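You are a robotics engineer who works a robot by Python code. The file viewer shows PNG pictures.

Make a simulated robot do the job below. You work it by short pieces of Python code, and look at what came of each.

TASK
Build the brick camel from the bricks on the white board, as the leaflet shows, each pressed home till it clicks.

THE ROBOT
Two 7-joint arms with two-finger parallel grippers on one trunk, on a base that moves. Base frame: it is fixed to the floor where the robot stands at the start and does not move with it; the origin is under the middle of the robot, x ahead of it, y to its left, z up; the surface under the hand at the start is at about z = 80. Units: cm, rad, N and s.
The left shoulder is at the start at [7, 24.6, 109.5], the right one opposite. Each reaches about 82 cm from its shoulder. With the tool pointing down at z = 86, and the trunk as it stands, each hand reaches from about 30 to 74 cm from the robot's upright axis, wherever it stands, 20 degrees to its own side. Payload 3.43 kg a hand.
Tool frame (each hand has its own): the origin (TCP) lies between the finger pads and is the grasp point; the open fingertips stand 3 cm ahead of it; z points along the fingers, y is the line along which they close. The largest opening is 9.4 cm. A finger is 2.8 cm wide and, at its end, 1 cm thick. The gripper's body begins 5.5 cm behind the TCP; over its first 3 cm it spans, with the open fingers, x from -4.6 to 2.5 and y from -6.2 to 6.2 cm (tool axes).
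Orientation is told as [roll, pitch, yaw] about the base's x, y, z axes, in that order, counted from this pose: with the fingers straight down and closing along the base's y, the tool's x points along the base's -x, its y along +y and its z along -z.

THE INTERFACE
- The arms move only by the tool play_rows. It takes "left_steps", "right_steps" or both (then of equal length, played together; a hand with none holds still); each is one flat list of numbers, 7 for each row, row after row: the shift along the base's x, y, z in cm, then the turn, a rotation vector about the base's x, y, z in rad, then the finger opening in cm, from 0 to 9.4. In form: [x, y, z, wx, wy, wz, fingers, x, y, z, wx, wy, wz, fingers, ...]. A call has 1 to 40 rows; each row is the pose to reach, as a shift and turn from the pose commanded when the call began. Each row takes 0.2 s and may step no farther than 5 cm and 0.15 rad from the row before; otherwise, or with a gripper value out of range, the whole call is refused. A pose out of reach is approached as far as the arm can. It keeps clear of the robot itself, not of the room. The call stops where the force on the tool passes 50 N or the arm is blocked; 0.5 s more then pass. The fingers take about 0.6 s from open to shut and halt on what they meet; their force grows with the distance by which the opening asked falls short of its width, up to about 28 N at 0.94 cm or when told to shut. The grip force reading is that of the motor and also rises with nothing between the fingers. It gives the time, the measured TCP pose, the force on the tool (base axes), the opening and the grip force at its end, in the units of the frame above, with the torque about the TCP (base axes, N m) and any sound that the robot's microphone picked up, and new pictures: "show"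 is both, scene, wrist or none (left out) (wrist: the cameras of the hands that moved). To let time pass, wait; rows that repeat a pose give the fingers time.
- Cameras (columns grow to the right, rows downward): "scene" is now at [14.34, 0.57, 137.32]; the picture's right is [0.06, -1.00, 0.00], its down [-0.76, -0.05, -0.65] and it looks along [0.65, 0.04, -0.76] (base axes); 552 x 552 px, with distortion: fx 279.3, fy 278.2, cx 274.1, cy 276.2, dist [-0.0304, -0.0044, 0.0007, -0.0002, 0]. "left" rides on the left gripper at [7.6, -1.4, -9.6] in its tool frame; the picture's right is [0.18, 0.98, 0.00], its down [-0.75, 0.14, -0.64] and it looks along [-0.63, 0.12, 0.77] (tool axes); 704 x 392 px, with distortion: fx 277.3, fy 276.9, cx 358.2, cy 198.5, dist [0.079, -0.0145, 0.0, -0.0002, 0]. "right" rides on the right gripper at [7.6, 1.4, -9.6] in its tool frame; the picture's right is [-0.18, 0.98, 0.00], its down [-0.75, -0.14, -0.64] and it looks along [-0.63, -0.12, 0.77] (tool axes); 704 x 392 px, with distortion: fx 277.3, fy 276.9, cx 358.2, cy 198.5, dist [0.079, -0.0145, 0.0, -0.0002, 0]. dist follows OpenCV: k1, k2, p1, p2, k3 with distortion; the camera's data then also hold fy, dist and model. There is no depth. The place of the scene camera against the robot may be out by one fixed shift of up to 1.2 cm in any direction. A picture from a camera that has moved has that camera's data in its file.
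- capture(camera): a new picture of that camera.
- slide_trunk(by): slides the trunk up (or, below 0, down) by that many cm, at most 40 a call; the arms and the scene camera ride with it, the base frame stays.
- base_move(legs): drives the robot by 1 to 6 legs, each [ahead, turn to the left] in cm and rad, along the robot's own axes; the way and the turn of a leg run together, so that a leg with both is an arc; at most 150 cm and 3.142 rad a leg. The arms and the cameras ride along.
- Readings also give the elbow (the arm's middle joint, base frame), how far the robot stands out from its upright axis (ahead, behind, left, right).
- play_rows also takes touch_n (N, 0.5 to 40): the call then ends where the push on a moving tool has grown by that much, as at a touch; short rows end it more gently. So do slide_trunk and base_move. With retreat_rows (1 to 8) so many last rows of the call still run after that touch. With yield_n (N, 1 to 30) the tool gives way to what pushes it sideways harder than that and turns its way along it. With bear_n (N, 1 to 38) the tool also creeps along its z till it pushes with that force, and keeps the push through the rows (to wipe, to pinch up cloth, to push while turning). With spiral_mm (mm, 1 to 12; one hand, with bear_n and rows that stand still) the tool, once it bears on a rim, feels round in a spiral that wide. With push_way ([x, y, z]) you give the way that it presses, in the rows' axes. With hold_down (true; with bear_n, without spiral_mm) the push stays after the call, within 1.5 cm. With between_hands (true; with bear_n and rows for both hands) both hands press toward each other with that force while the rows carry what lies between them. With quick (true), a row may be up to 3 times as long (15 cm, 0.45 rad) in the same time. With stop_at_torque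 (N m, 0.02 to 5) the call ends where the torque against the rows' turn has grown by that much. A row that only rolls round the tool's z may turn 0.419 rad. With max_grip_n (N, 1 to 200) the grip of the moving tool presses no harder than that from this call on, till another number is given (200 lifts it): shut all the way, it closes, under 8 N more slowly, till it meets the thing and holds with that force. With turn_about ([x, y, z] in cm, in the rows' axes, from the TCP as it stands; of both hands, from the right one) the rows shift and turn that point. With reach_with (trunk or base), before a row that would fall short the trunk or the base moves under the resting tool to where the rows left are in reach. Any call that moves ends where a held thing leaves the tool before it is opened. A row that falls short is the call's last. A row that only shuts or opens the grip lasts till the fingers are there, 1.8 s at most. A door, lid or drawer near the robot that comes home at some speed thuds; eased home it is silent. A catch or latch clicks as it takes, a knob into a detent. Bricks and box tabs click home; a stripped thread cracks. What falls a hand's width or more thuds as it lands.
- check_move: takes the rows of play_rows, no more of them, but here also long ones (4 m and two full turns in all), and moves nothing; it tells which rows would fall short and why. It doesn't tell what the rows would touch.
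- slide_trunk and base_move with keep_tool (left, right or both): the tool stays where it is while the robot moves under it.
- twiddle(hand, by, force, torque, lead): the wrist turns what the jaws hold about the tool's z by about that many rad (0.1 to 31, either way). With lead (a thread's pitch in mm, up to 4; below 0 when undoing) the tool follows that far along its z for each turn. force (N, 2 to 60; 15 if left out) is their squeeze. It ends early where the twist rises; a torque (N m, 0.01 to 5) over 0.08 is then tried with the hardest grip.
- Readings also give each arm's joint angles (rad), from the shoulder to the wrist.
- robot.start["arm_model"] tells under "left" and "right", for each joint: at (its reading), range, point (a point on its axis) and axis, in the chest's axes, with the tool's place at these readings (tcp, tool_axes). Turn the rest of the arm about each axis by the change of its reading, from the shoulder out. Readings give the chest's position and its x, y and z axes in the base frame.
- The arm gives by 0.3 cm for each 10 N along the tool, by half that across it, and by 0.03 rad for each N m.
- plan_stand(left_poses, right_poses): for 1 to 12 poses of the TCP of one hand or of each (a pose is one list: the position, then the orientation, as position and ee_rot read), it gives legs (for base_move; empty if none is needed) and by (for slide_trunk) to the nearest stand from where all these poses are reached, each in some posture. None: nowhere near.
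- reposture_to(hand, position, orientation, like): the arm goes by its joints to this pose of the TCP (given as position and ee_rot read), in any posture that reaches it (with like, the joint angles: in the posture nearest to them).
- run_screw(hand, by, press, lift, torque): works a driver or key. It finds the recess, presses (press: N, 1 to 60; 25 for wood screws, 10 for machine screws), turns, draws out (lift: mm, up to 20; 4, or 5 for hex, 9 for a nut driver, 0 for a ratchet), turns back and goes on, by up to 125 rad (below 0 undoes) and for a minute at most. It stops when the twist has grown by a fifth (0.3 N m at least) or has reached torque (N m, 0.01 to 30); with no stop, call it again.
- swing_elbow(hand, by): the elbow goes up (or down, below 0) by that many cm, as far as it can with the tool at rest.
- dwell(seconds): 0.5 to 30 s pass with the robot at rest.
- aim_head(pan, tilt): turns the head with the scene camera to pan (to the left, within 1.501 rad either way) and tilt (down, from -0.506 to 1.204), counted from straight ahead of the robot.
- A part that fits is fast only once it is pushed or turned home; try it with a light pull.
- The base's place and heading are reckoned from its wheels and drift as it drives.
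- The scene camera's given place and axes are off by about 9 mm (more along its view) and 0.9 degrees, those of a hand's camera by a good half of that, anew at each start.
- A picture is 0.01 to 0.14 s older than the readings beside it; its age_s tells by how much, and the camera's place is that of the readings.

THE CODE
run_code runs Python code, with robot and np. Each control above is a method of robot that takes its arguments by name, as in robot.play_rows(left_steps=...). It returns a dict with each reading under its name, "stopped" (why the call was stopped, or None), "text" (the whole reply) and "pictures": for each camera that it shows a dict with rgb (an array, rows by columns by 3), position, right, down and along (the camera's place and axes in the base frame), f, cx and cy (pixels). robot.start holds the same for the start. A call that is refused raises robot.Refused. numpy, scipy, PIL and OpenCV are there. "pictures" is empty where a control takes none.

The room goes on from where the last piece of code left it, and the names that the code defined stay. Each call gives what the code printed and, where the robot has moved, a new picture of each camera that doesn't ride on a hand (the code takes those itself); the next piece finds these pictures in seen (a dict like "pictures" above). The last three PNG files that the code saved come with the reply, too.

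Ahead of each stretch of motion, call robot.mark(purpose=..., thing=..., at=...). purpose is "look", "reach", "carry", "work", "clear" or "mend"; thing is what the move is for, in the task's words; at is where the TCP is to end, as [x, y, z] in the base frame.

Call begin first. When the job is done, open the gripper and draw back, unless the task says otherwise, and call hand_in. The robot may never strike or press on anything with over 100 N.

Request:
begin()

```text
The code runs in /workdir/runs/start0.
clock: 0.0
left_position: [49.39, 22.97, 105.62]
left_ee_rot: [0.0, 0.001, 0.001]
left_contact_force: [0.0, -0.1, -0.6]
left_moment: [0.0, 0.03, 0.0]
left_gripper_width: 9.38
left_gripper_force: 0.0
left_joint angles: [2.855, 0.066, 0.091, 1.737, 0.274, -1.328, 0.483]
left_elbow: [18.18, 26.42, 136.55]
right_position: [39.57, -15.18, 112.51]
right_ee_rot: [0.0, 0.0, 0.0]
right_contact_force: [-0.3, 0.0, 0.1]
right_moment: [0.0, 0.01, 0.03]
right_gripper_width: 9.4
right_gripper_force: 0.1
right_joint angles: [2.625, 0.737, 1.051, 1.937, 1.716, 1.93, -2.766]
right_elbow: [19.4, -42.14, 128.88]
trunk travel left (down, up): [-67.5, 16.5]
robot x, y, heading: [0.1, -0.2, 0.001]
stands out: [54.9, 27.2, 31.4, 49.7]
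chest position: [-0.07, 0.03, 109.52]
chest axes: [[1.0, 0.0, -0.0001], [0.0, 1.0, 0.0], [0.0001, 0.0, 1.0]]
head pan, tilt: [0.063, 0.866]
at 0 s; pictures: scene
```

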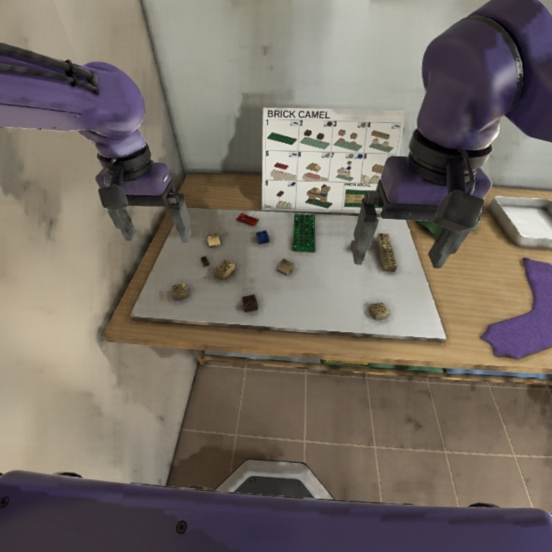

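```python
import cv2, json
from PIL import Image
print(robot.start.keys())
P={}
for c in ['scene','left','right']:
    r=robot.capture(camera=c)
    p=r['pictures'][c]
    P[c]=p
    print(c,{k:(v if k!='rgb' else v.shape) for k,v in p.items()})
    im=Image.fromarray(p['rgb'])
    if c=='scene':
        im=im.crop((100,90,470,360)).resize((1480,1080),Image.LANCZOS)
    else: im=im.resize((1408,784),Image.LANCZOS)
    im.save(f'{c}0.png')
print(robot.start['arm_model'])
```

```text
dict_keys(['stopped', 'text', 'clock', 'left_position', 'left_ee_rot', 'left_contact_force', 'left_moment', 'left_gripper_width', 'left_gripper_force', 'left_joint angles', 'left_elbow', 'right_position', 'right_ee_rot', 'right_contact_force', 'right_moment', 'right_gripper_width', 'right_gripper_force', 'right_joint angles', 'right_elbow', 'trunk travel left (down, up)', 'robot x, y, heading', 'stands out', 'chest position', 'chest axes', 'head pan, tilt', 'pictures', 'arm_model'])
scene {'position': array([ 14.34,   0.57, 137.32]), 'right': array([ 0.0622, -0.9981,  0.    ]), 'down': array([-0.7606, -0.0474, -0.6474]), 'along': array([ 0.6462,  0.0403, -0.7621]), 'f': 279.3, 'cx': 274.1, 'cy': 276.2, 'fy': 278.2, 'dist': array([-0.0304, -0.0044,  0.0007, -0.0002,  0.    ]), 'model': 'radial', 'age_s': 0.032, 'rgb': (552, 552, 3)}
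left {'position': array([ 41.78,  21.63, 115.25]), 'right': array([-1.851e-01,  9.827e-01, -4.000e-04]), 'down': array([0.7534, 0.1422, 0.6419]), 'along': array([ 0.6309,  0.1185, -0.7668]), 'f': 277.3, 'cx': 358.2, 'cy': 198.5, 'fy': 276.9, 'dist': array([ 0.079 , -0.0145,  0.    , -0.0002,  0.    ]), 'model': 'radial', 'age_s': 0.026, 'rgb': (392, 704, 3)}
right {'position': array([ 31.78, -13.61, 122.21]), 'right': array([ 0.1839,  0.9829, -0.0011]), 'down': array([ 0.7528, -0.1402,  0.6432]), 'along': array([ 0.6321, -0.1191, -0.7657]), 'f': 277.3, 'cx': 358.2, 'cy': 198.5, 'fy': 276.9, 'dist': array([ 0.079 , -0.0145,  0.    , -0.0002,  0.    ]), 'model': 'radial', 'age_s': 0.047, 'rgb': (392, 704, 3)}
{'left': {'at': [2.85484, 0.0665, 0.08988, 1.7366, 0.27471, -1.32837, 0.48346], 'range': [[-1.15192, 2.96706], [-0.40143, 2.56563], [-2.56563, 2.56563], [0.03491, 2.51327], [-2.86234, 2.86234], [-2.86234, 2.86234], [-3.00197, 3.00197]], 'point': [[6.99, 17.71, 0.01], [6.99, 24.63, 0.01], [9.44, 25.21, 8.32], [17.99, 26.29, 26.9], [28.89, 25.38, 24.96], [49.3, 23.12, 15.18], [49.3, 23.12, 9.68]], 'axis': [[0.0, -1.0, 0.0], [-0.9592, 0.0, 0.2826], [-0.282, -0.0665, -0.9571], [0.0674, 0.9938, -0.0889], [-0.8974, 0.0994, 0.43], [-0.4025, -0.7666, 0.5003], [-0.0002, 0.0002, 1.0]], 'slides': [False, False, False, False, False, False, False], 'tcp': [49.3, 23.12, -3.82], 'tool_axes': [[-1.0, -0.0001, -0.0002], [-0.0001, 1.0, -0.0002], [0.0002, -0.0002, -1.0]]}, 'right': {'at': [2.62567, 0.73618, 1.05121, 1.93819, 1.71496, 1.92946, -2.76635], 'range': [[-1.15192, 2.96706], [-0.40143, 2.56563], [-2.56563, 2.56563], [0.03491, 2.51327], [-2.86234, 2.86234], [-2.86234, 2.86234], [-3.00197, 3.00197]], 'point': [[6.99, -17.7, 0.01], [6.99, -24.62, 0.01], [10.16, -30.46, 5.61], [19.7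, -42.16, 19.45], [27.26, -34.32, 21.65], [39.55, -15.19, 21.95], [39.55, -15.19, 16.45]], 'axis': [[0.0, -1.0, 0.0], [0.8699, 0.0, -0.4933], [0.3656, -0.6714, 0.6446], [-0.5906, 0.368, 0.7182], [0.5402, 0.8414, 0.013], [-0.3171, 0.8057, -0.5003], [0.0001, -0.0001, -1.0]], 'slides': [False, False, False, False, False, False, False], 'tcp': [39.55, -15.19, 2.95], 'tool_axes': [[-1.0, 0.0003, -0.0001], [0.0003, 1.0, -0.0001], [0.0001, -0.0001, -1.0]]}}
at 0 s; pictures: scene0.png, left0.png, right0.png
```

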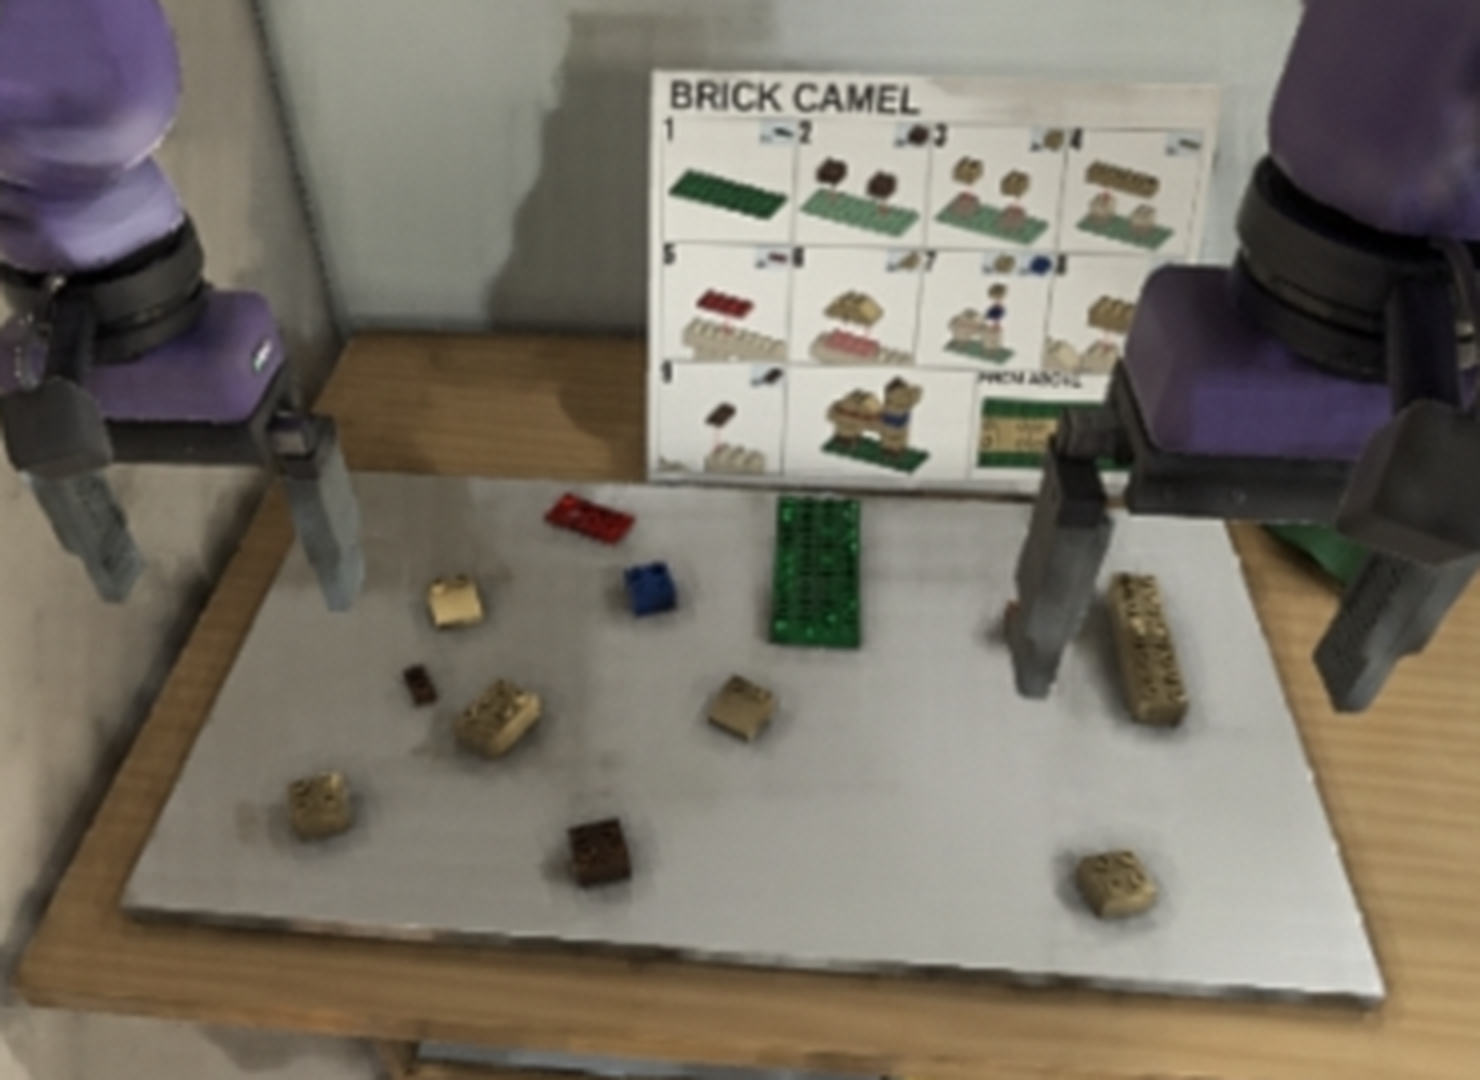

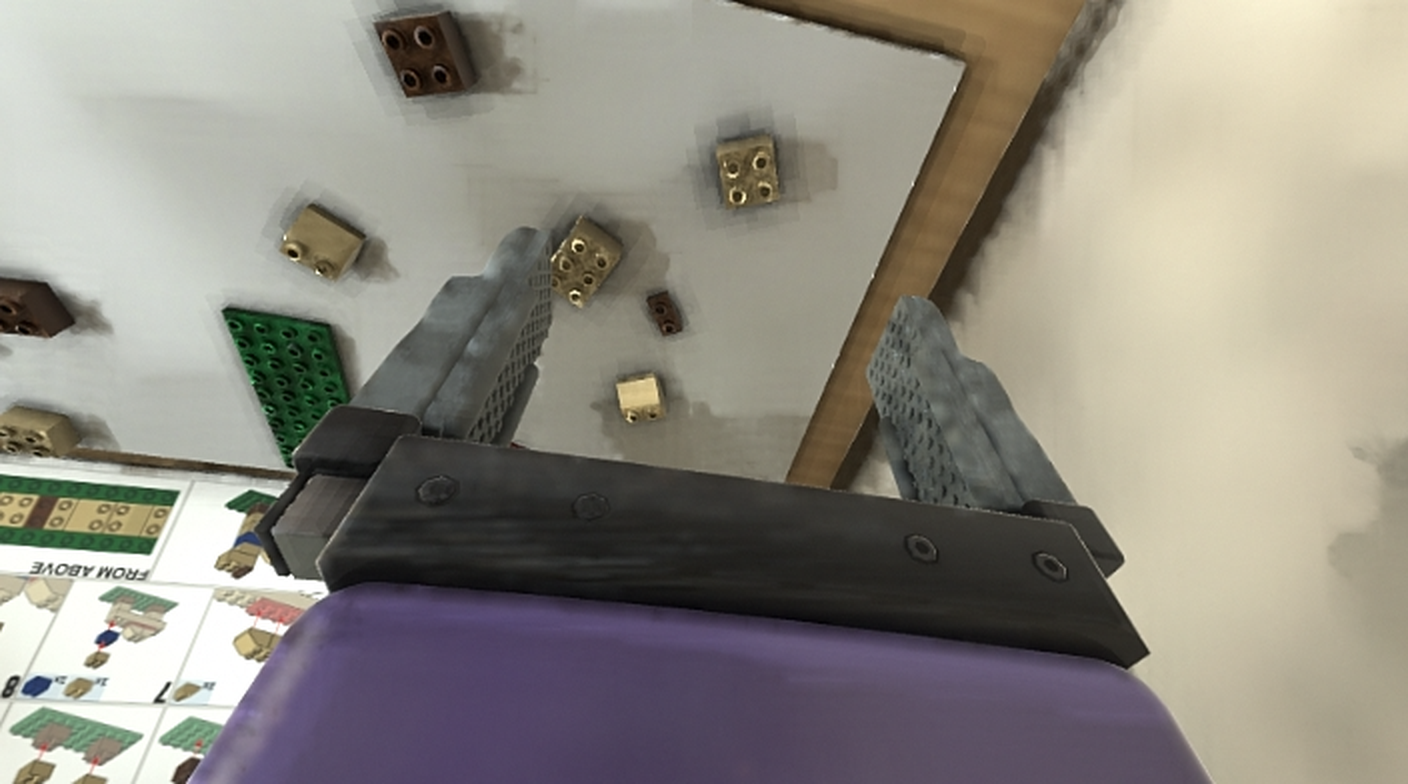

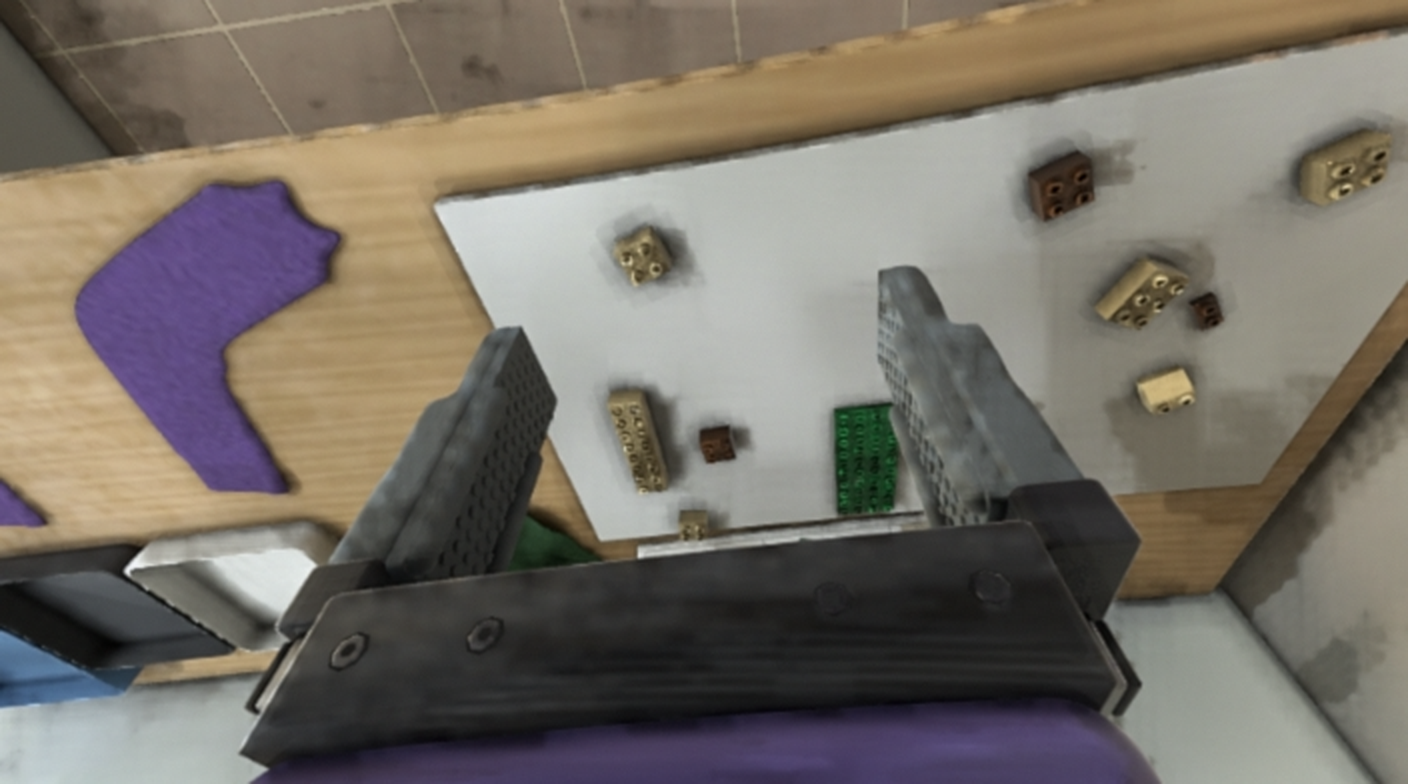

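```python
from scipy.spatial.transform import Rotation as Rot
def K_of(p): return np.array([[p['f'],0,p['cx']],[0,p.get('fy',p['f']),p['cy']],[0,0,1.]])
def Rc(p):
    M=np.array([p['right'],p['down'],p['along']],float)
    U,S,V=np.linalg.svd(M); return U@V
def ray(p,uv):
    uv=np.array(uv,float).reshape(-1,1,2)
    n=cv2.undistortPointsIter(uv,K_of(p),np.array(p['dist'],float),None,None,(3,50,1e-10)).reshape(-1,2)
    d=np.c_[n,np.ones(len(n))]@Rc(p)
    return d/np.linalg.norm(d,axis=1,keepdims=True)
def onz(p,uv,z):
    d=ray(p,uv); o=np.array(p['position'],float)
    return o+d*((z-o[2])/d[:,2])[:,None]
def proj(p,X):
    X=np.array(X,float).reshape(-1,3)
    c=(X-np.array(p['position'],float))@Rc(p).T
    x=c[:,0]/c[:,2]; y=c[:,1]/c[:,2]
    k1,k2,p1,p2,k3=p['dist']; r2=x*x+y*y
    s=1+k1*r2+k2*r2*r2+k3*r2**3
    xd=x*s+2*p1*x*y+p2*(r2+2*x*x); yd=y*s+p1*(r2+2*y*y)+2*p2*x*y
    return np.c_[p['f']*xd+p['cx'],p.get('fy',p['f'])*yd+p['cy']]
def tri(obs):
    A=np.zeros((3,3));b=np.zeros(3)
    for p,uv in obs:
        d=ray(p,uv)[0];M=np.eye(3)-np.outer(d,d);A+=M;b+=M@np.array(p['position'])
    X=np.linalg.solve(A,b)
    return X,[np.round(proj(p,X)[0]-uv,1) for p,uv in obs]
np.set_printoptions(precision=2,suppress=True,linewidth=160)
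S=lambda u,v:(100+(u+.5)/4-.5,90+(v+.5)/4-.5)
H=lambda u,v:((u+.5)/2-.5,(v+.5)/2-.5)
print('brown',tri([(P['scene'],S(600,843)),(P['left'],H(416,57)),(P['right'],H(1068,190))]))
print('tanL',tri([(P['scene'],S(318,795)),(P['left'],H(749,178)),(P['right'],H(1360,168))]))
print('board corner',tri([(P['scene'],S(122,908)),(P['left'],H(965,62))]))
print('board corner R',tri([(P['scene'],S(1384,995)),(P['right'],H(436,203))]))
print('green',tri([(P['scene'],S(859,640)),(P['left'],H(223,310)),(P['right'],H(835,408))]))
for n,uv in dict(red=(590,517),blue=(650,580),slope1=(455,595),ear=(420,683),tan23=(498,708),slope2=(742,700),tanL=(318,795),brown=(600,843),tanR=(1115,873),long=(1148,640),g1=(778,497),g2=(860,498),g3=(859,643),g4=(771,642),lf1=(650,482),lf2=(1120,495)).items():
    print(n,onz(P['scene'],S(*uv),81.5),onz(P['scene'],S(*uv),80))
im=Image.fromarray(P['scene']['rgb']).crop((255,100,410,220)).resize((1395,1080),Image.BICUBIC);im.save('a.png')
im=Image.fromarray(P['left']['rgb']).crop((0,220,180,392)).rotate(180).resize((1080,1032),Image.BICUBIC);im.save('b.png')
```

```text
brown (array([50.54,  8.06, 83.48]), [array([2. , 5.8]), array([-2.3,  9.8]), array([7.7, 1.7])])
tanL (array([52.68, 25.19, 83.92]), [array([2. , 5.6]), array([-2.7,  8. ]), array([10.6,  1.6])])
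board corner (array([44.59, 33.62, 85.8 ]), [array([ 0.8, -0.1]), array([ 1.9, -0.5])])
board corner R (array([ 41.32, -31.37,  89.46]), [array([3.9, 0.3]), array([ 6.3, -0.1])])
green (array([69.75, -7.97, 81.43]), [array([2.5, 6.8]), array([-2.2,  8.6]), array([5.1, 2.7])])
red [[85.15 13.59 81.5 ]] [[87.06 13.94 80.  ]]
blue [[77.88  8.14 81.5 ]] [[79.59  8.34 80.  ]]
slope1 [[75.33 22.45 81.5 ]] [[76.97 23.04 80.  ]]
ear [[66.23 23.03 81.5 ]] [[67.62 23.63 80.  ]]
tan23 [[64.24 17.22 81.5 ]] [[65.58 17.67 80.  ]]
slope2 [[65.99  0.79 81.5 ]] [[67.38  0.79 80.  ]]
tanL [[56.12 27.32 81.5 ]] [[57.24 28.03 80.  ]]
brown [[53.53  9.   81.5 ]] [[54.59  9.23 80.  ]]
tanR [[ 53.23 -22.1   81.5 ]] [[ 54.28 -22.71  80.  ]]
long [[ 73.73 -28.11  81.5 ]] [[ 75.32 -28.88  80.  ]]
g1 [[88.69 -1.31 81.5 ]] [[90.69 -1.36 80.  ]]
g2 [[88.99 -7.96 81.5 ]] [[90.99 -8.19 80.  ]]
g3 [[72.06 -7.33 81.5 ]] [[73.62 -7.55 80.  ]]
g4 [[71.77 -1.07 81.5 ]] [[73.31 -1.11 80.  ]]
lf1 [[90.05  9.24 81.5 ]] [[92.08  9.47 80.  ]]
lf2 [[ 90.86 -29.26  81.5 ]] [[ 92.92 -30.06  80.  ]]
at 0 s; pictures: a.png, b.png
```

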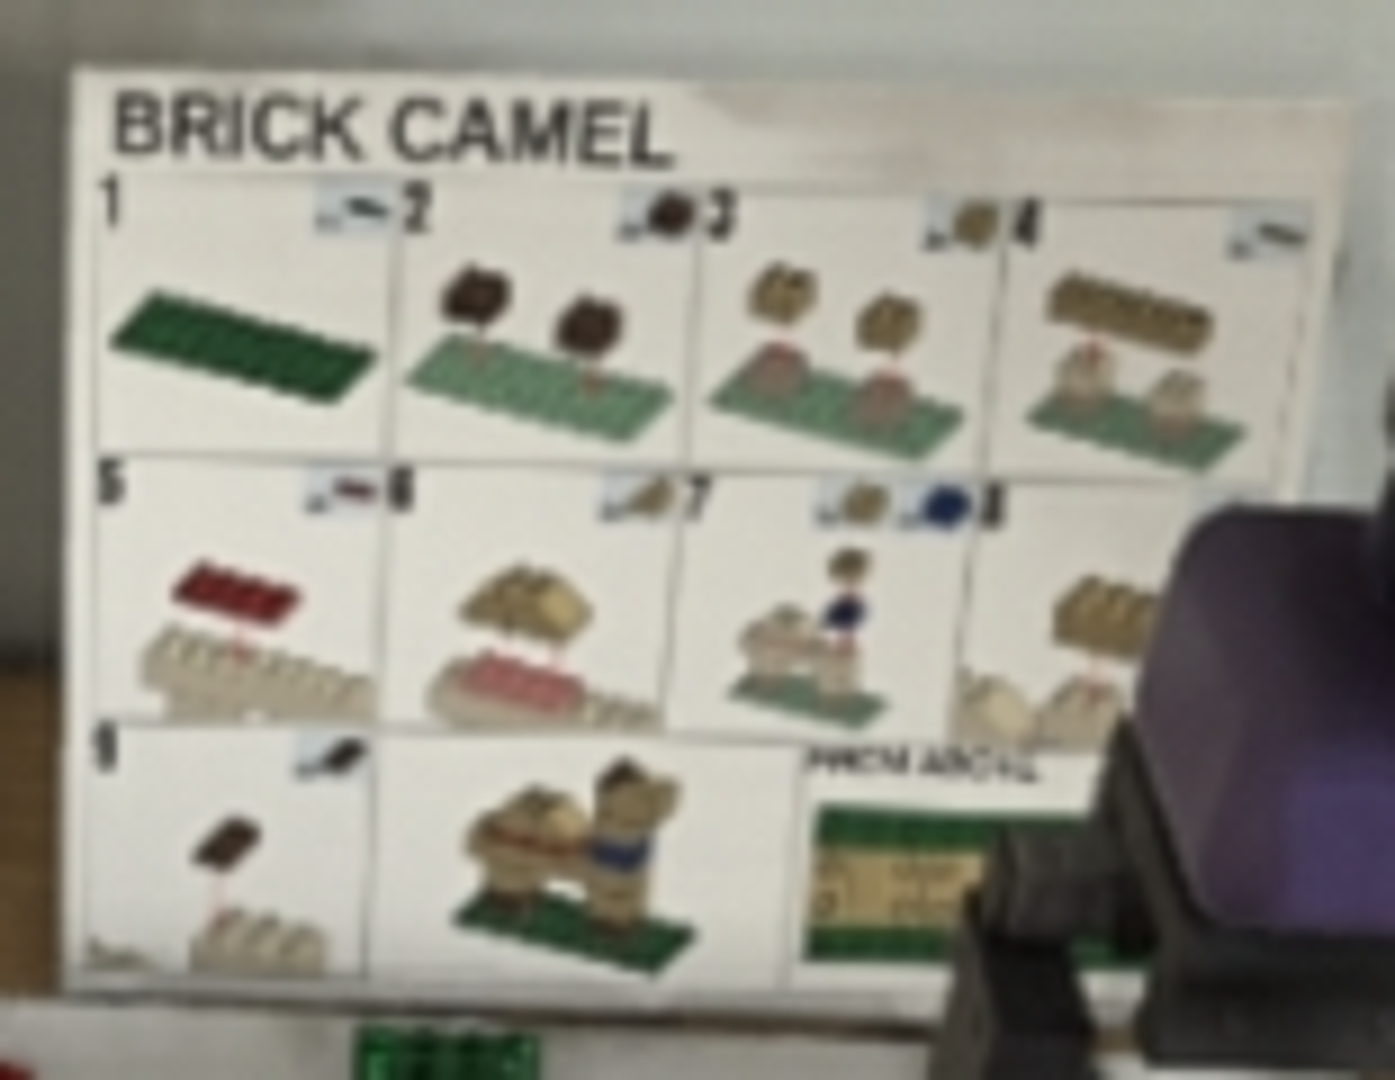

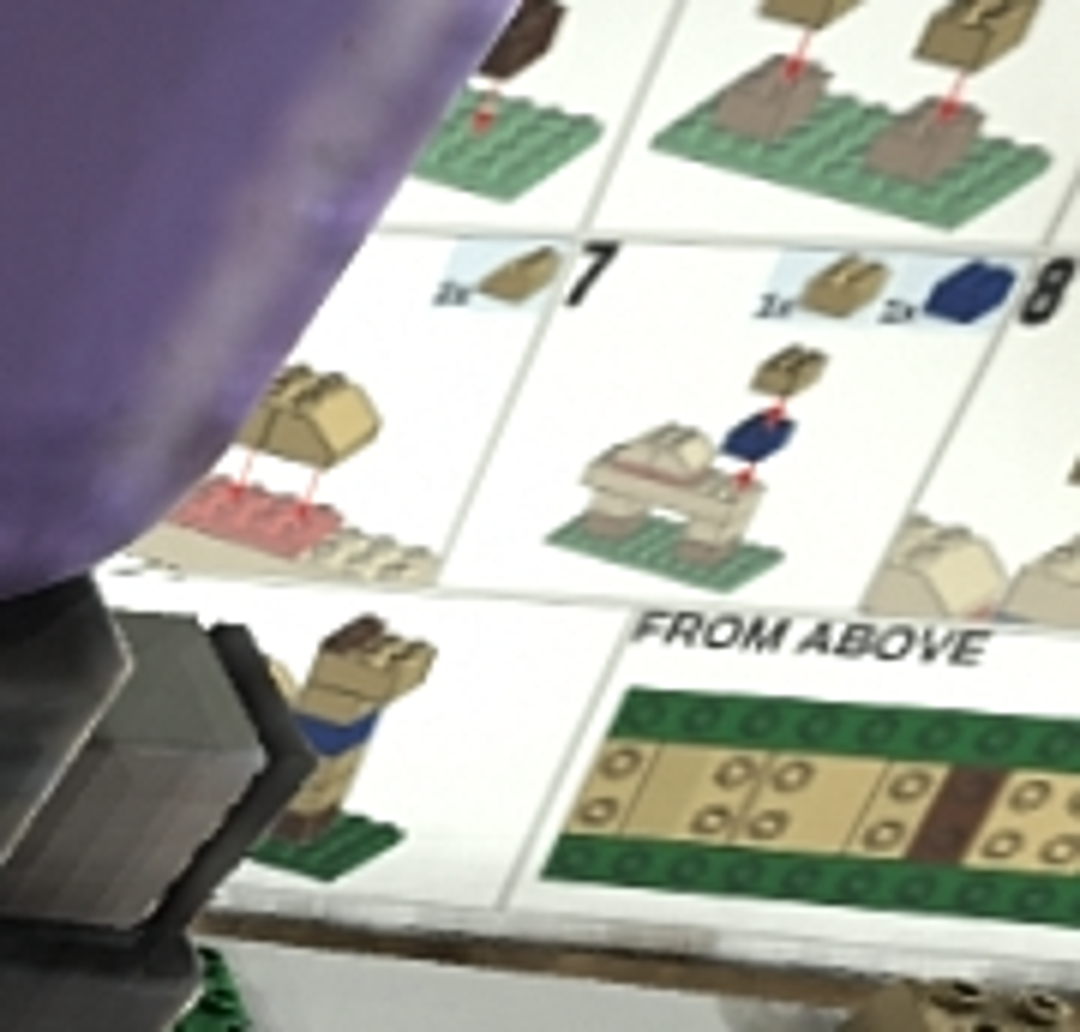

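```python
p=P['scene']
print('table edge',onz(p,[(105,340),(300,357),(550,377)],79))
for z in (0,10,20,30): print(z,'base',onz(p,[(275,461),(245,461),(305,462),(215,492)],z)[:,:2].ravel(),'shelf',onz(p,[(200,365),(400,376),(548,385)],z)[:,:2].ravel())
im=Image.fromarray(p['rgb']).crop((80,300,552,552)).resize((1416,756),Image.BICUBIC);im.save('a.png')
im=Image.fromarray(P['right']['rgb']).crop((270,170,500,300)).rotate(180).resize((1380,780),Image.BICUBIC);im.save('b.png')
im=Image.fromarray(P['left']['rgb']).crop((0,0,400,240)).rotate(180).resize((1600,960),Image.BICUBIC);im.save('c.png')
for poses in ([[86,-5,84,0,0,0]],[[80,-5,84,0,0,0]],[[88,-25,84,0,0,0]]):
    print(robot.plan_stand(right_poses=poses)['text'])
print(robot.plan_stand(left_poses=[[85,13.5,84,0,0,0]])['text'])
```

```text
table edge [[ 41.92  41.58  79.  ]
 [ 40.76  -3.5   79.  ]
 [ 38.85 -57.83  79.  ]]
0 base [ 29.74   1.15  28.94  13.61  30.12 -11.32  17.6   24.09] shelf [  68.96   41.8    69.31  -58.9    67.82 -133.57]
10 base [ 28.62   1.1   27.88  12.66  28.98 -10.45  17.36  22.38] shelf [  64.99   38.8    65.3   -54.57   63.93 -123.8 ]
20 base [27.5   1.06 26.81 11.71 27.83 -9.59 17.12 20.67] shelf [  61.01   35.79   61.3   -50.24   60.03 -114.03]
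30 base [26.37  1.02 25.75 10.76 26.68 -8.72 16.89 18.95] shelf [  57.03   32.79   57.3   -45.91   56.14 -104.26]
legs: [[0.0, 0.244], [30.92, 0.0], [0.0, -0.244]]
by: 0.0
legs: [[30.0, 0.0]]
by: 0.0
legs: [[30.0, 0.0], [0.0, 0.262]]
by: 0.0
legs: [[30.0, 0.0]]
by: 0.0
at 0 s; pictures: scene, a.png, b.png, c.png
```

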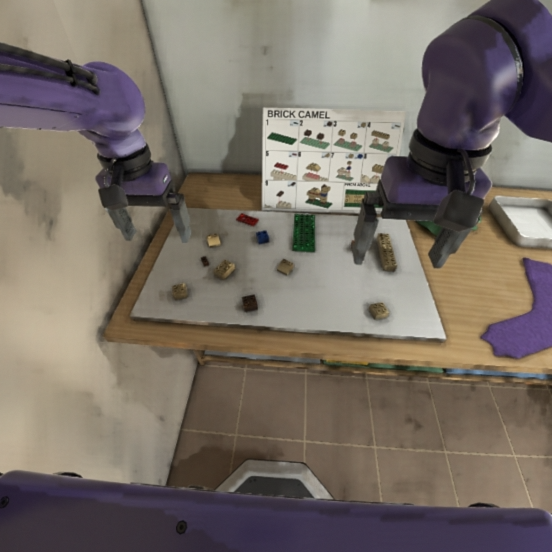

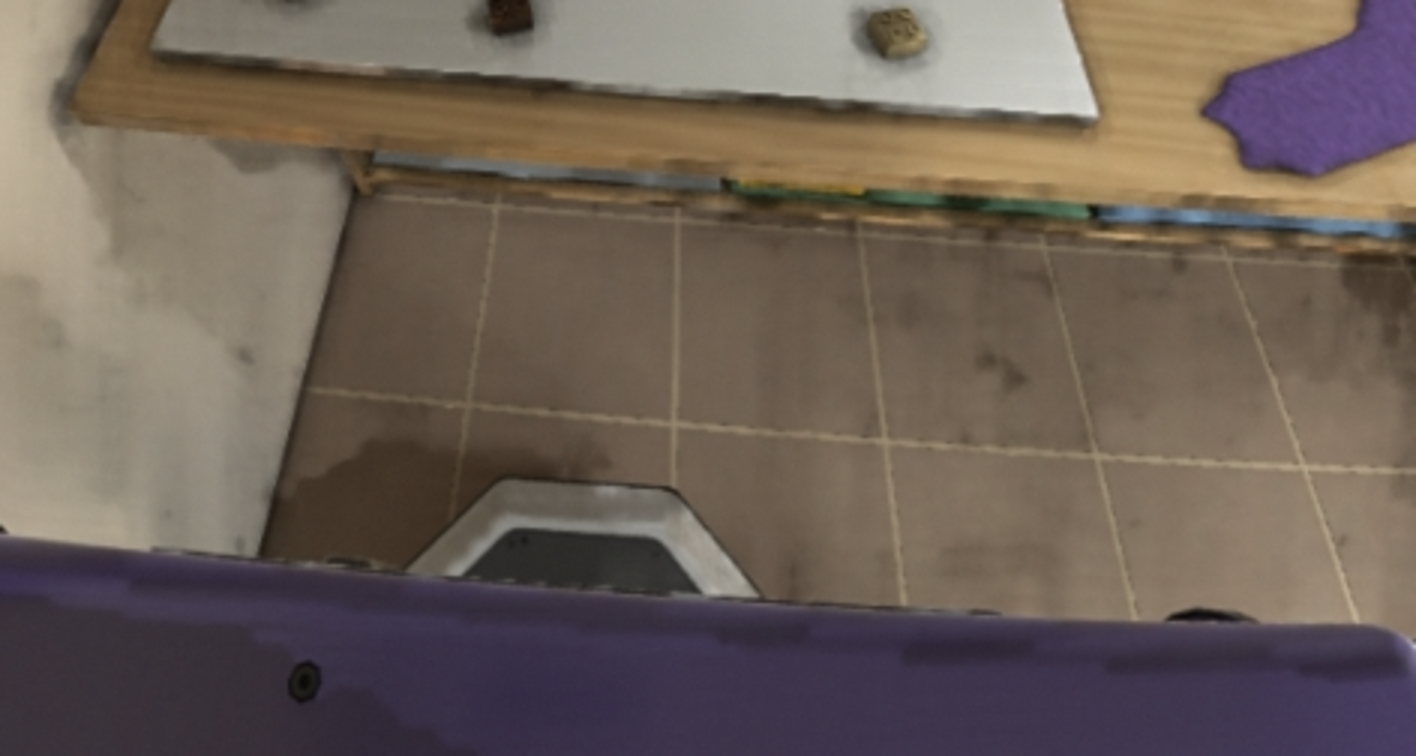

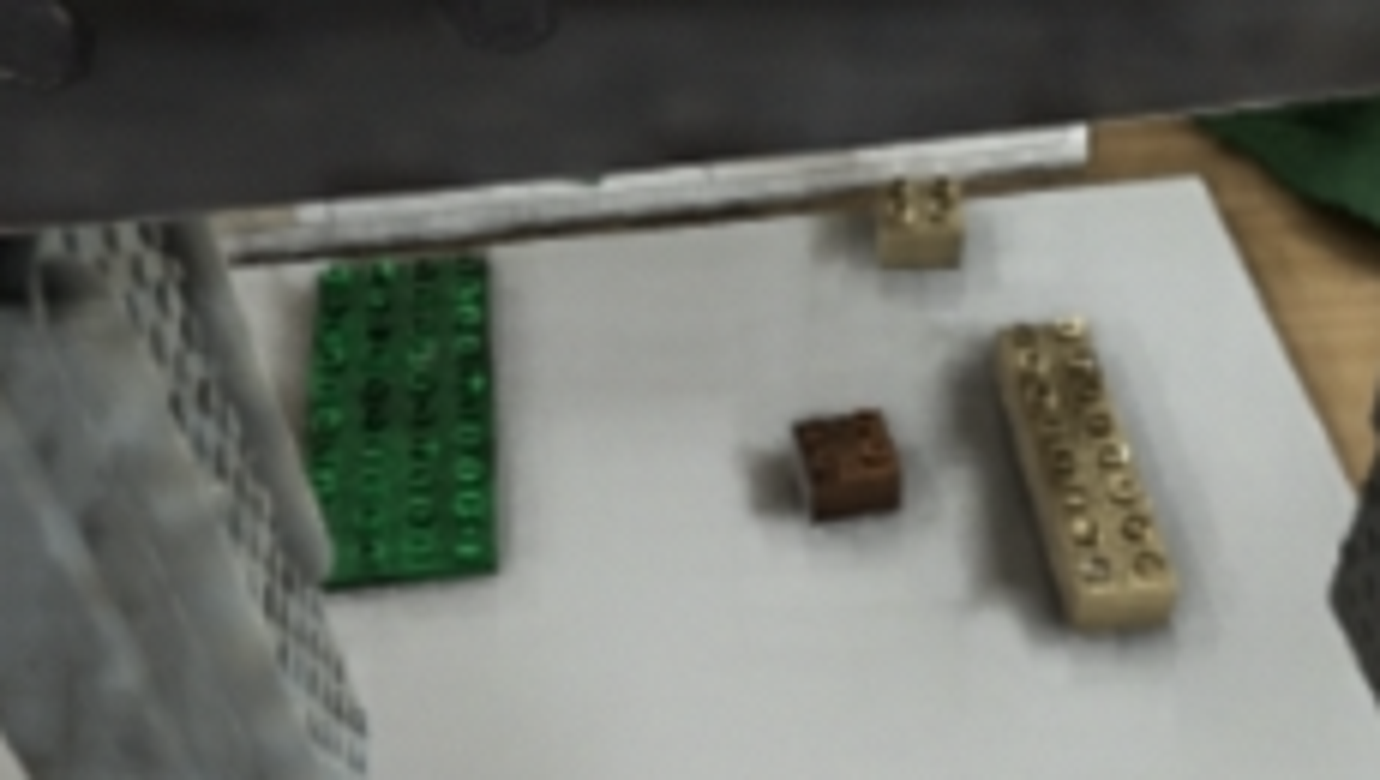

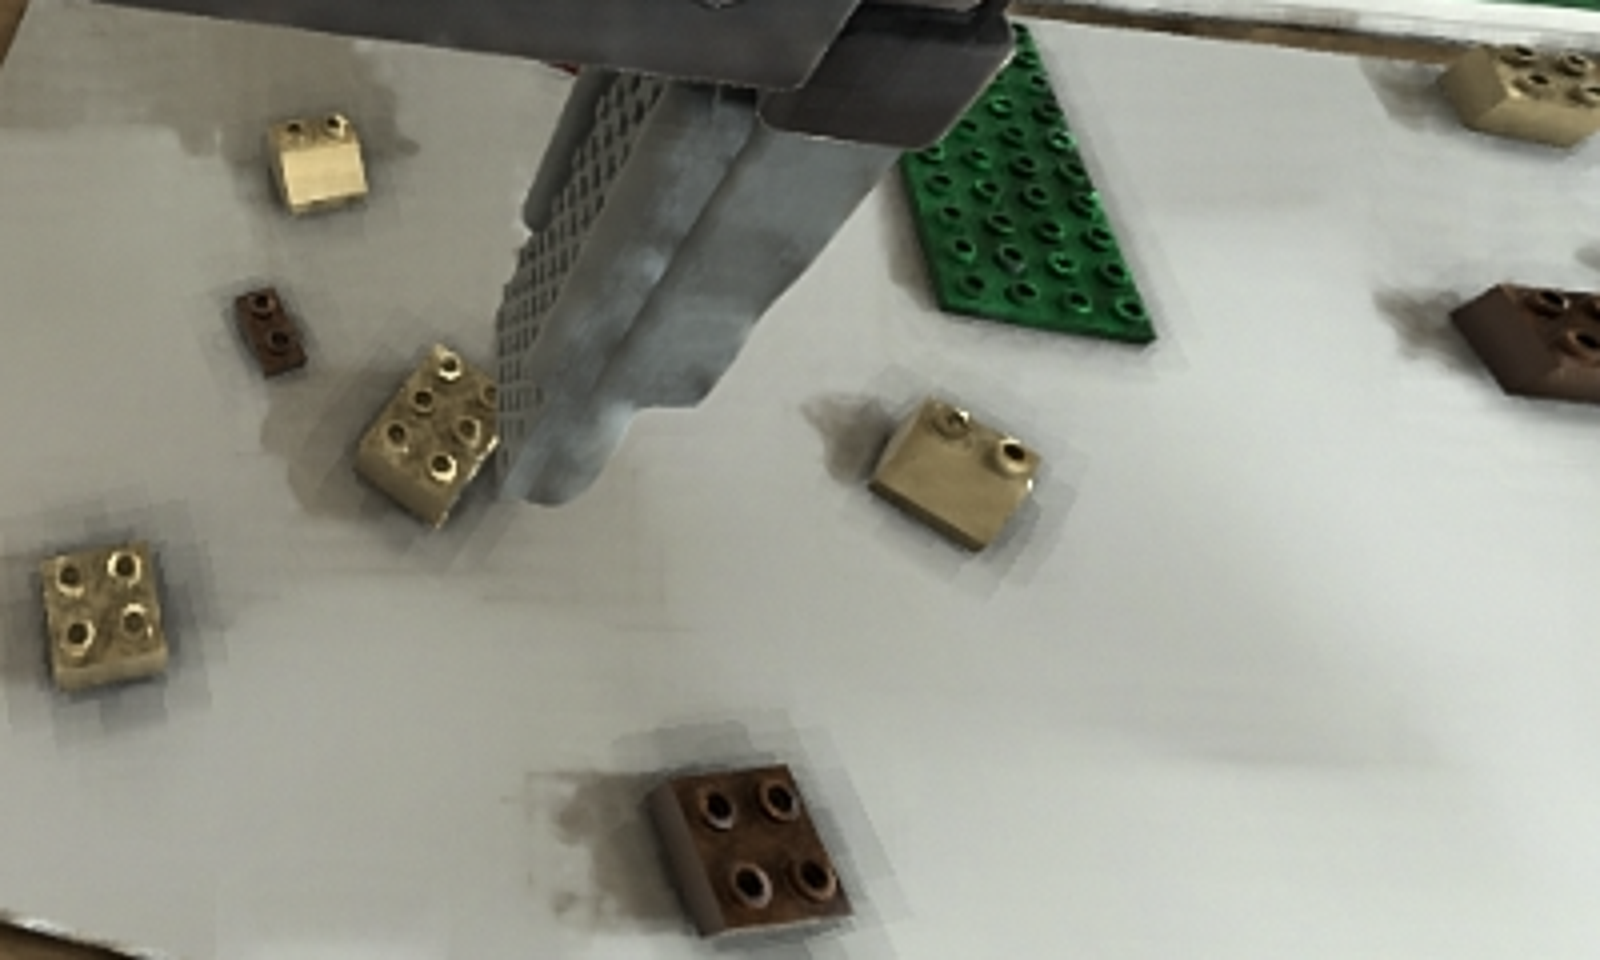

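```python
def rectify(p,O,U,V,w,h,s):
    # plane point O + U*a + V*b, s px per cm
    a,b=np.meshgrid(np.arange(int(w*s))/s,np.arange(int(h*s))/s)
    X=np.array(O)+a[...,None]*np.array(U)+b[...,None]*np.array(V)
    uv=proj(p,X.reshape(-1,3)).reshape(a.shape+(2,)).astype(np.float32)
    return cv2.remap(p['rgb'],uv[...,0],uv[...,1],cv2.INTER_CUBIC)
# leaflet plane from the scene picture
A=lambda u,v:(255+(u+.5)/9-.5,100+(v+.5)/9-.5)
bl=onz(p,A(58,995),81)[0]
dTL=ray(p,A(72,68))[0]; dTR=ray(p,A(1357,104))[0]; o=p['position']
t=(bl[1]-o[1])/dTL[1]; print(bl,o+t*dTL)
for x in (90,92,94,96,98,100,102):
    print(x,o+dTL*(x-o[0])/dTL[0],o+dTR*(x-o[0])/dTR[0])
tl=np.radians(20)
V=np.array([-np.sin(tl),0,-np.cos(tl)])
im=rectify(P['left'],np.array([89,12,81])-V*31,[0,-1,0],V,44,33,32)
Image.fromarray(im).save('a.png')
def rows_to(cur_p,cur_R,p1,R1,g):
    return list(np.array(p1)-cur_p)+list((R1*cur_R.inv()).as_rotvec())+[g]
r=robot.start
for h,tg in [('right',(58,-4.5,84)),('right',(65,-25,84)),('right',(33,-22,84)),('right',(32,9,84)),('right',(36,-9,84)),('left',(32,9,84)),('left',(35,27,84)),('left',(64,13.5,84)),('left',(36,-9,86)),('left',(48,-9,92))]:
    row=list(np.array(tg)-np.array(r[h+'_position']))+[0,0,0,5]
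    print(h,tg,robot.check_move(**{h+'_steps':row}))
```

```text
[90.71  9.69 81.  ] [105.57   9.69 107.53]
90 [ 90.     8.14 112.61] [ 90.   -26.71 112.74]
92 [ 92.     8.34 111.96] [ 92.   -27.43 112.09]
94 [ 94.     8.54 111.31] [ 94.   -28.15 111.44]
96 [ 96.     8.74 110.65] [ 96.   -28.87 110.79]
98 [ 98.     8.94 110.  ] [ 98.   -29.59 110.14]
100 [100.     9.14 109.35] [100.   -30.31 109.49]
102 [102.     9.34 108.69] [102.   -31.03 108.84]
right (58, -4.5, 84) {'stopped': None, 'text': 'every row is in reach', 'every row is in reach': '', 'pictures': {}}
right (65, -25, 84) {'stopped': None, 'text': 'right hand would fall short: row 1 (row 1: joint 7 at its end (1 is at the shoulder); short by 7.5 cm and 0.0 rad; another posture of the arm reaches the last pose; with reach_with the robot looks for a place from which the rows are in reach)', 'right hand would fall short': 'row 1 (row 1: joint 7 at its end (1 is at the shoulder); short by 7.5 cm and 0.0 rad; another posture of the arm reaches the last pose; with reach_with the robot looks for a place from which the rows are in reach)', 'pictures': {}}
right (33, -22, 84) {'stopped': None, 'text': 'every row is in reach', 'every row is in reach': '', 'pictures': {}}
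right (32, 9, 84) {'stopped': None, 'text': 'every row is in reach', 'every row is in reach': '', 'pictures': {}}
right (36, -9, 84) {'stopped': None, 'text': 'every row is in reach', 'every row is in reach': '', 'pictures': {}}
left (32, 9, 84) {'stopped': None, 'text': 'every row is in reach', 'every row is in reach': '', 'pictures': {}}
left (35, 27, 84) {'stopped': None, 'text': 'every row is in reach', 'every row is in reach': '', 'pictures': {}}
left (64, 13.5, 84) {'stopped': None, 'text': 'every row is in reach', 'every row is in reach': '', 'pictures': {}}
left (36, -9, 86) {'stopped': None, 'text': 'every row is in reach', 'every row is in reach': '', 'pictures': {}}
left (48, -9, 92) {'stopped': None, 'text': 'every row is in reach', 'every row is in reach': '', 'pictures': {}}
at 0 s; pictures: scene, a.png
```

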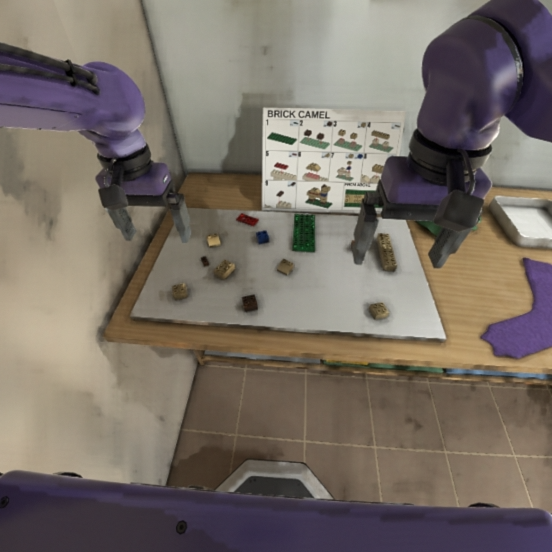

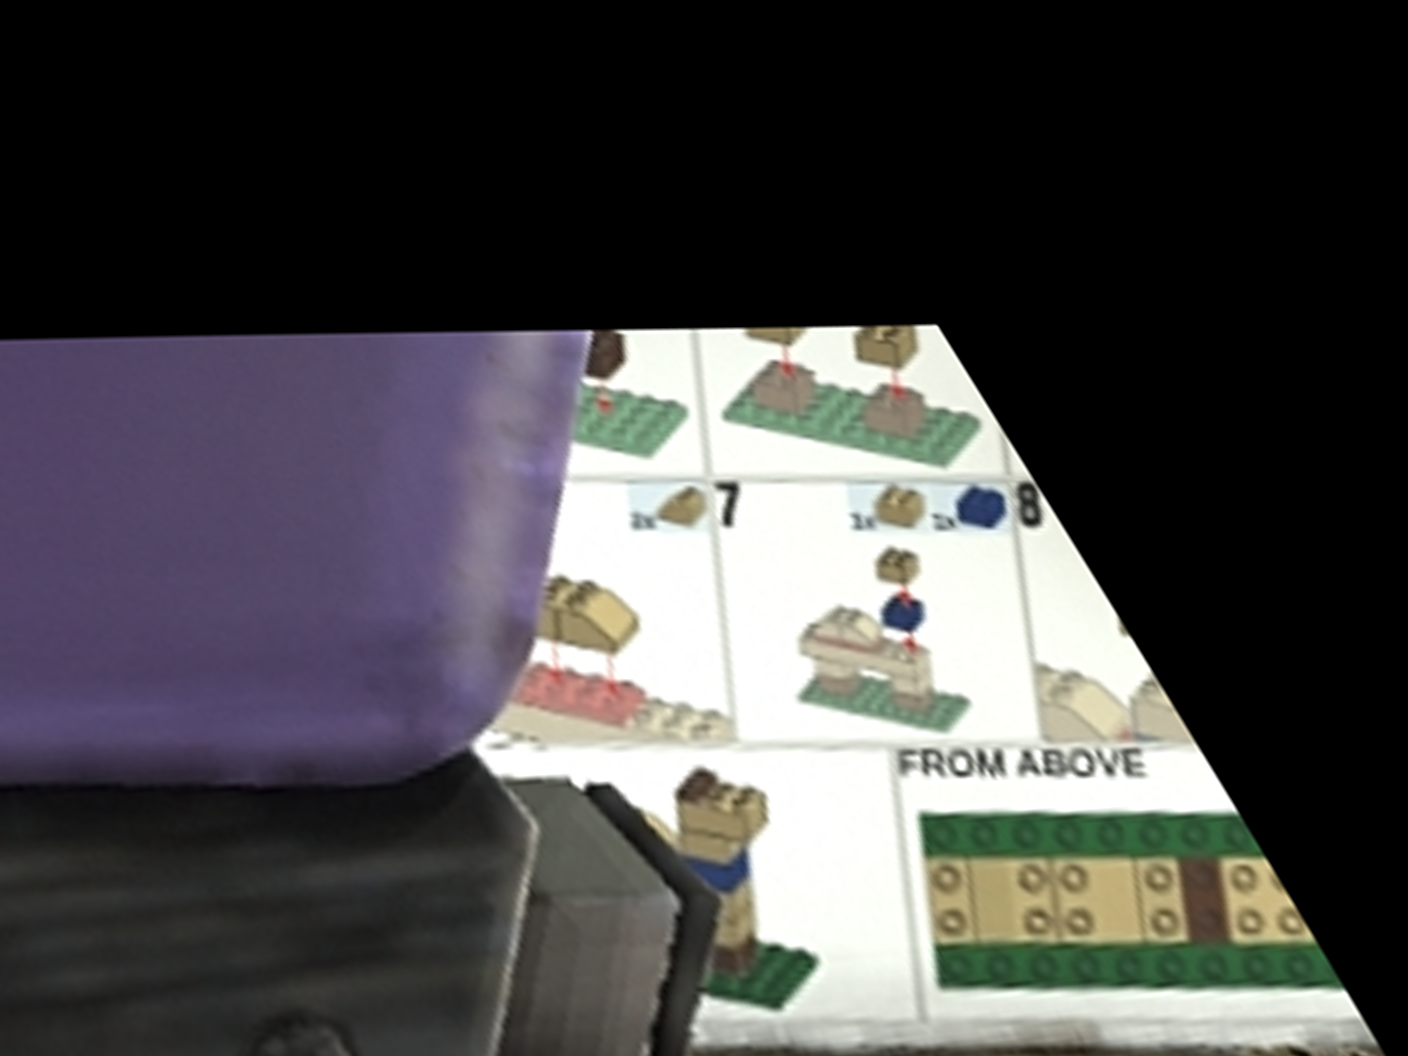

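```python
from scipy.optimize import least_squares
AM=robot.start['arm_model']
R0=Rot.from_matrix(np.diag([-1.,1,-1]))
def FK(h,q):
    m=AM[h]; pts=np.array(m['point']); ax=np.array(m['axis']); ax=ax/np.linalg.norm(ax,axis=1,keepdims=True)
    R=np.eye(3);t=np.zeros(3);J=[]
    for i in range(7):
        J.append(R@pts[i]+t)
        Ri=Rot.from_rotvec(ax[i]*(q[i]-m['at'][i])).as_matrix()
        t=t+R@(pts[i]-Ri@pts[i]); R=R@Ri
    return R@np.array(m['tcp'])+t, R@np.array(m['tool_axes']).T, np.array(J)
def IK(h,pos,Rw,q0,chest=np.array([0,0,109.5]),w=0.3):
    rg=np.array(AM[h]['range']); Rt=(Rw*R0).as_matrix()
    def f(q):
        p,R,J=FK(h,q)
        return np.r_[p+chest-pos,30*Rot.from_matrix(R@Rt.T).as_rotvec(),w*0.1*(q-q0)]
    s=least_squares(f,np.clip(q0,rg[:,0]+.06,rg[:,1]-.06),bounds=(rg[:,0]+.05,rg[:,1]-.05))
    return s.x,np.linalg.norm(s.fun[:6]),FK(h,s.x)[2][3]+chest
I=Rot.identity()
qL=np.array(AM['left']['at']);qR=np.array(AM['right']['at'])
qs=np.array([2.6,0.6,1.0,1.9,-0.9,-1.7,0.4])
for q0 in (qL,qs):
  for tg in [(48,-10,102),(58,-4.5,84),(65,-25,84),(33,-22,84),(36,-9,84),(48,-9,92)]:
    print(tg,*IK('right',np.array(tg),I,q0))
q1=IK('right',np.array((48,-10,102)),I,qs)[0]
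for s in np.linspace(0,1,11):
    p_,R_,J=FK('right',qR+(q1-qR)*s); print(p_+[0,0,109.5],R_[:,2],J[3]+[0,0,109.5])
```

```text
(48, -10, 102) [ 2.8  -0.15  0.3   1.73  0.37 -1.22  0.65] 1.2075430548355783e-05 [ 19.22 -19.55 135.43]
(58, -4.5, 84) [ 2.12 -0.33  0.18  1.18  0.3  -1.06  0.65] 6.306639745103055e-05 [ 31.7  -14.67 121.24]
(65, -25, 84) [ 1.96  0.05  0.08  0.94  0.23 -1.21  0.37] 0.00010857537364071277 [ 34.87 -25.82 117.79]
(33, -22, 84) [ 2.71 -0.02  0.09  2.45  0.01 -0.3   0.23] 9.16661475080028e-05 [ 21.73 -23.63 134.59]
(36, -9, 84) [ 2.68 -0.29  0.42  2.21  0.26 -0.46  0.49] 6.660339014207445e-05 [ 21.66 -15.05 132.76]
(48, -9, 92) [ 2.62 -0.22  0.29  1.78  0.3  -0.92  0.57] 2.3630120262111975e-05 [ 23.5  -17.4  132.37]
(48, -10, 102) [ 2.47  0.38  0.81  1.73 -0.34 -1.47  1.3 ] 4.031731226923722e-05 [ 25.74 -33.5  129.93]
(58, -4.5, 84) [ 1.87  0.11  0.87  1.18 -0.62 -1.32  1.19] 7.343153636357357e-05 [ 35.31 -25.46 116.17]
(65, -25, 84) [ 1.76  0.41  0.9   0.94 -0.63 -1.45  0.79] 0.00011472036086283674 [ 34.27 -34.14 112.99]
(33, -22, 84) [ 2.39  0.99  0.48  2.45 -1.23 -1.21  1.56] 0.00010090870584057505 [ 20.58 -48.05 120.17]
(36, -9, 84) [ 2.3   0.33  0.7   2.21 -0.97 -0.89  1.64] 0.00010841436728548974 [ 29.45 -32.17 126.41]
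(48, -9, 92) [ 2.29  0.35  0.78  1.78 -0.58 -1.23  1.32] 4.020837556684647e-05 [ 29.46 -32.48 126.25]
[ 39.55 -15.19 112.45] [ 0. -0. -1.] [ 19.7  -42.16 128.95]
[ 48.18 -14.71 113.11] [ 0.4  -0.01 -0.92] [ 20.34 -41.36 129.22]
[ 54.99 -12.87 116.15] [ 0.71  0.06 -0.71] [ 20.98 -40.55 129.45]
[ 58.99  -9.39 120.02] [ 0.87  0.21 -0.45] [ 21.61 -39.71 129.65]
[ 59.92  -4.68 122.93] [ 0.87  0.43 -0.24] [ 22.24 -38.87 129.8 ]
[ 58.19   0.22 123.5 ] [ 0.73  0.66 -0.16] [ 22.85 -38.   129.91]
[ 54.83   3.88 121.12] [ 0.51  0.83 -0.23] [ 23.46 -37.13 129.99]
[ 51.12   5.   116.22] [ 0.27  0.86 -0.43] [ 24.05 -36.24 130.03]
[ 48.27   2.81 110.17] [ 0.09  0.72 -0.69] [ 24.63 -35.33 130.03]
[ 47.15  -2.55 104.83] [-0.01  0.42 -0.91] [ 25.19 -34.42 130.  ]
[ 48. -10. 102.] [ 0.  0. -1.] [ 25.74 -33.5  129.93]
at 0 s; pictures: none, as the robot has not moved
```

```python
q1=IK('right',np.array((50,-6,102)),I,np.array([2.65,0.3,0.7,1.8,-0.1,-1.4,0.9]))
print(q1)
robot.mark(purpose='reach',thing='green base plate',at=[70,-6,102])
r=robot.reposture_to(hand='right',position=[50,-6,102],orientation=[0,0,0],like=[float(x) for x in q1[0]])
print(r['text'])
SH=[]  # every hand picture with its readings
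def snap(h,r=None):
    c=robot.capture(camera=h); p=c['pictures'][h]
    return p,c
p,c=snap('right'); print(c.keys()); P['right1']=p; RD1=r
Image.fromarray(p['rgb']).rotate(180).resize((1408,784),Image.LANCZOS).save('a.png')
if r['stopped'] is None:
    r=robot.base_move(legs=[[20,0]]); print(r['text']); P['scene1']=r['pictures']['scene']; RD2=r
    for h,n in (('right','b'),('left','c')):
        p,c=snap(h); P[h+'2']=p
        Image.fromarray(p['rgb']).rotate(180).resize((1408,784),Image.LANCZOS).save(n+'.png')
```

```text
(array([ 2.55,  0.1 ,  0.64,  1.58, -0.07, -1.36,  1.1 ]), np.float64(2.0013954154611132e-05), array([ 25.22, -25.71, 132.17]))
clock: 4.3
left_position: [49.42, 22.97, 105.59]
left_ee_rot: [0.0, 0.001, 0.001]
left_contact_force: [-0.3, 0.4, 0.1]
left_moment: [0.02, -0.02, -0.01]
left_gripper_width: 9.38
left_gripper_force: 0.0
left_joint angles: [2.854, 0.066, 0.091, 1.737, 0.274, -1.328, 0.483]
left_elbow: [18.18, 26.42, 136.55]
right_position: [49.93, -6.03, 102.07]
right_ee_rot: [-0.001, 0.001, 0.004]
right_contact_force: [0.2, 0.4, -0.5]
right_moment: [0.0, 0.02, 0.0]
right_gripper_width: 9.4
right_gripper_force: 0.2
right_joint angles: [2.536, 0.115, 0.661, 1.581, -0.094, -1.368, 1.114]
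right_elbow: [25.29, -26.19, 132.0]
trunk travel left (down, up): [-67.5, 16.5]
robot x, y, heading: [0.1, -0.2, 0.001]
stands out: [55.8, 27.2, 31.4, 33.0]
chest position: [-0.05, 0.04, 109.53]
chest axes: [[1.0, 0.0, -0.0003], [0.0, 1.0, -0.0001], [0.0003, 0.0001, 1.0]]
head pan, tilt: [0.063, 0.866]
dict_keys(['stopped', 'text', 'taken', 'pictures'])
clock: 6.2
left_position: [69.5, 23.34, 105.73]
left_ee_rot: [-0.001, 0.001, 0.001]
left_contact_force: [-0.3, -0.2, 0.2]
left_moment: [0.01, 0.02, -0.03]
left_gripper_width: 9.38
left_gripper_force: 0.0
left_joint angles: [2.854, 0.066, 0.091, 1.737, 0.274, -1.328, 0.483]
left_elbow: [38.01, 26.4, 136.39]
right_position: [70.36, -5.82, 101.87]
right_ee_rot: [0.0, 0.002, 0.008]
right_contact_force: [1.5, -0.1, 0.1]
right_moment: [-0.01, 0.03, 0.01]
right_gripper_width: 9.4
right_gripper_force: 0.0
right_joint angles: [2.536, 0.115, 0.66, 1.581, -0.094, -1.368, 1.112]
right_elbow: [45.78, -26.05, 132.12]
trunk travel left (down, up): [-67.5, 16.5]
robot x, y, heading: [20.2, 0.42, 0.005]
stands out: [56.0, 27.2, 31.4, 33.0]
chest position: [20.26, -0.06, 109.61]
chest axes: [[1.0, 0.0034, -0.0015], [-0.0034, 1.0, -0.0001], [0.0015, 0.0001, 1.0]]
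head pan, tilt: [0.063, 0.866]
at 6 s; pictures: scene, a.png, b.png, c.png
```

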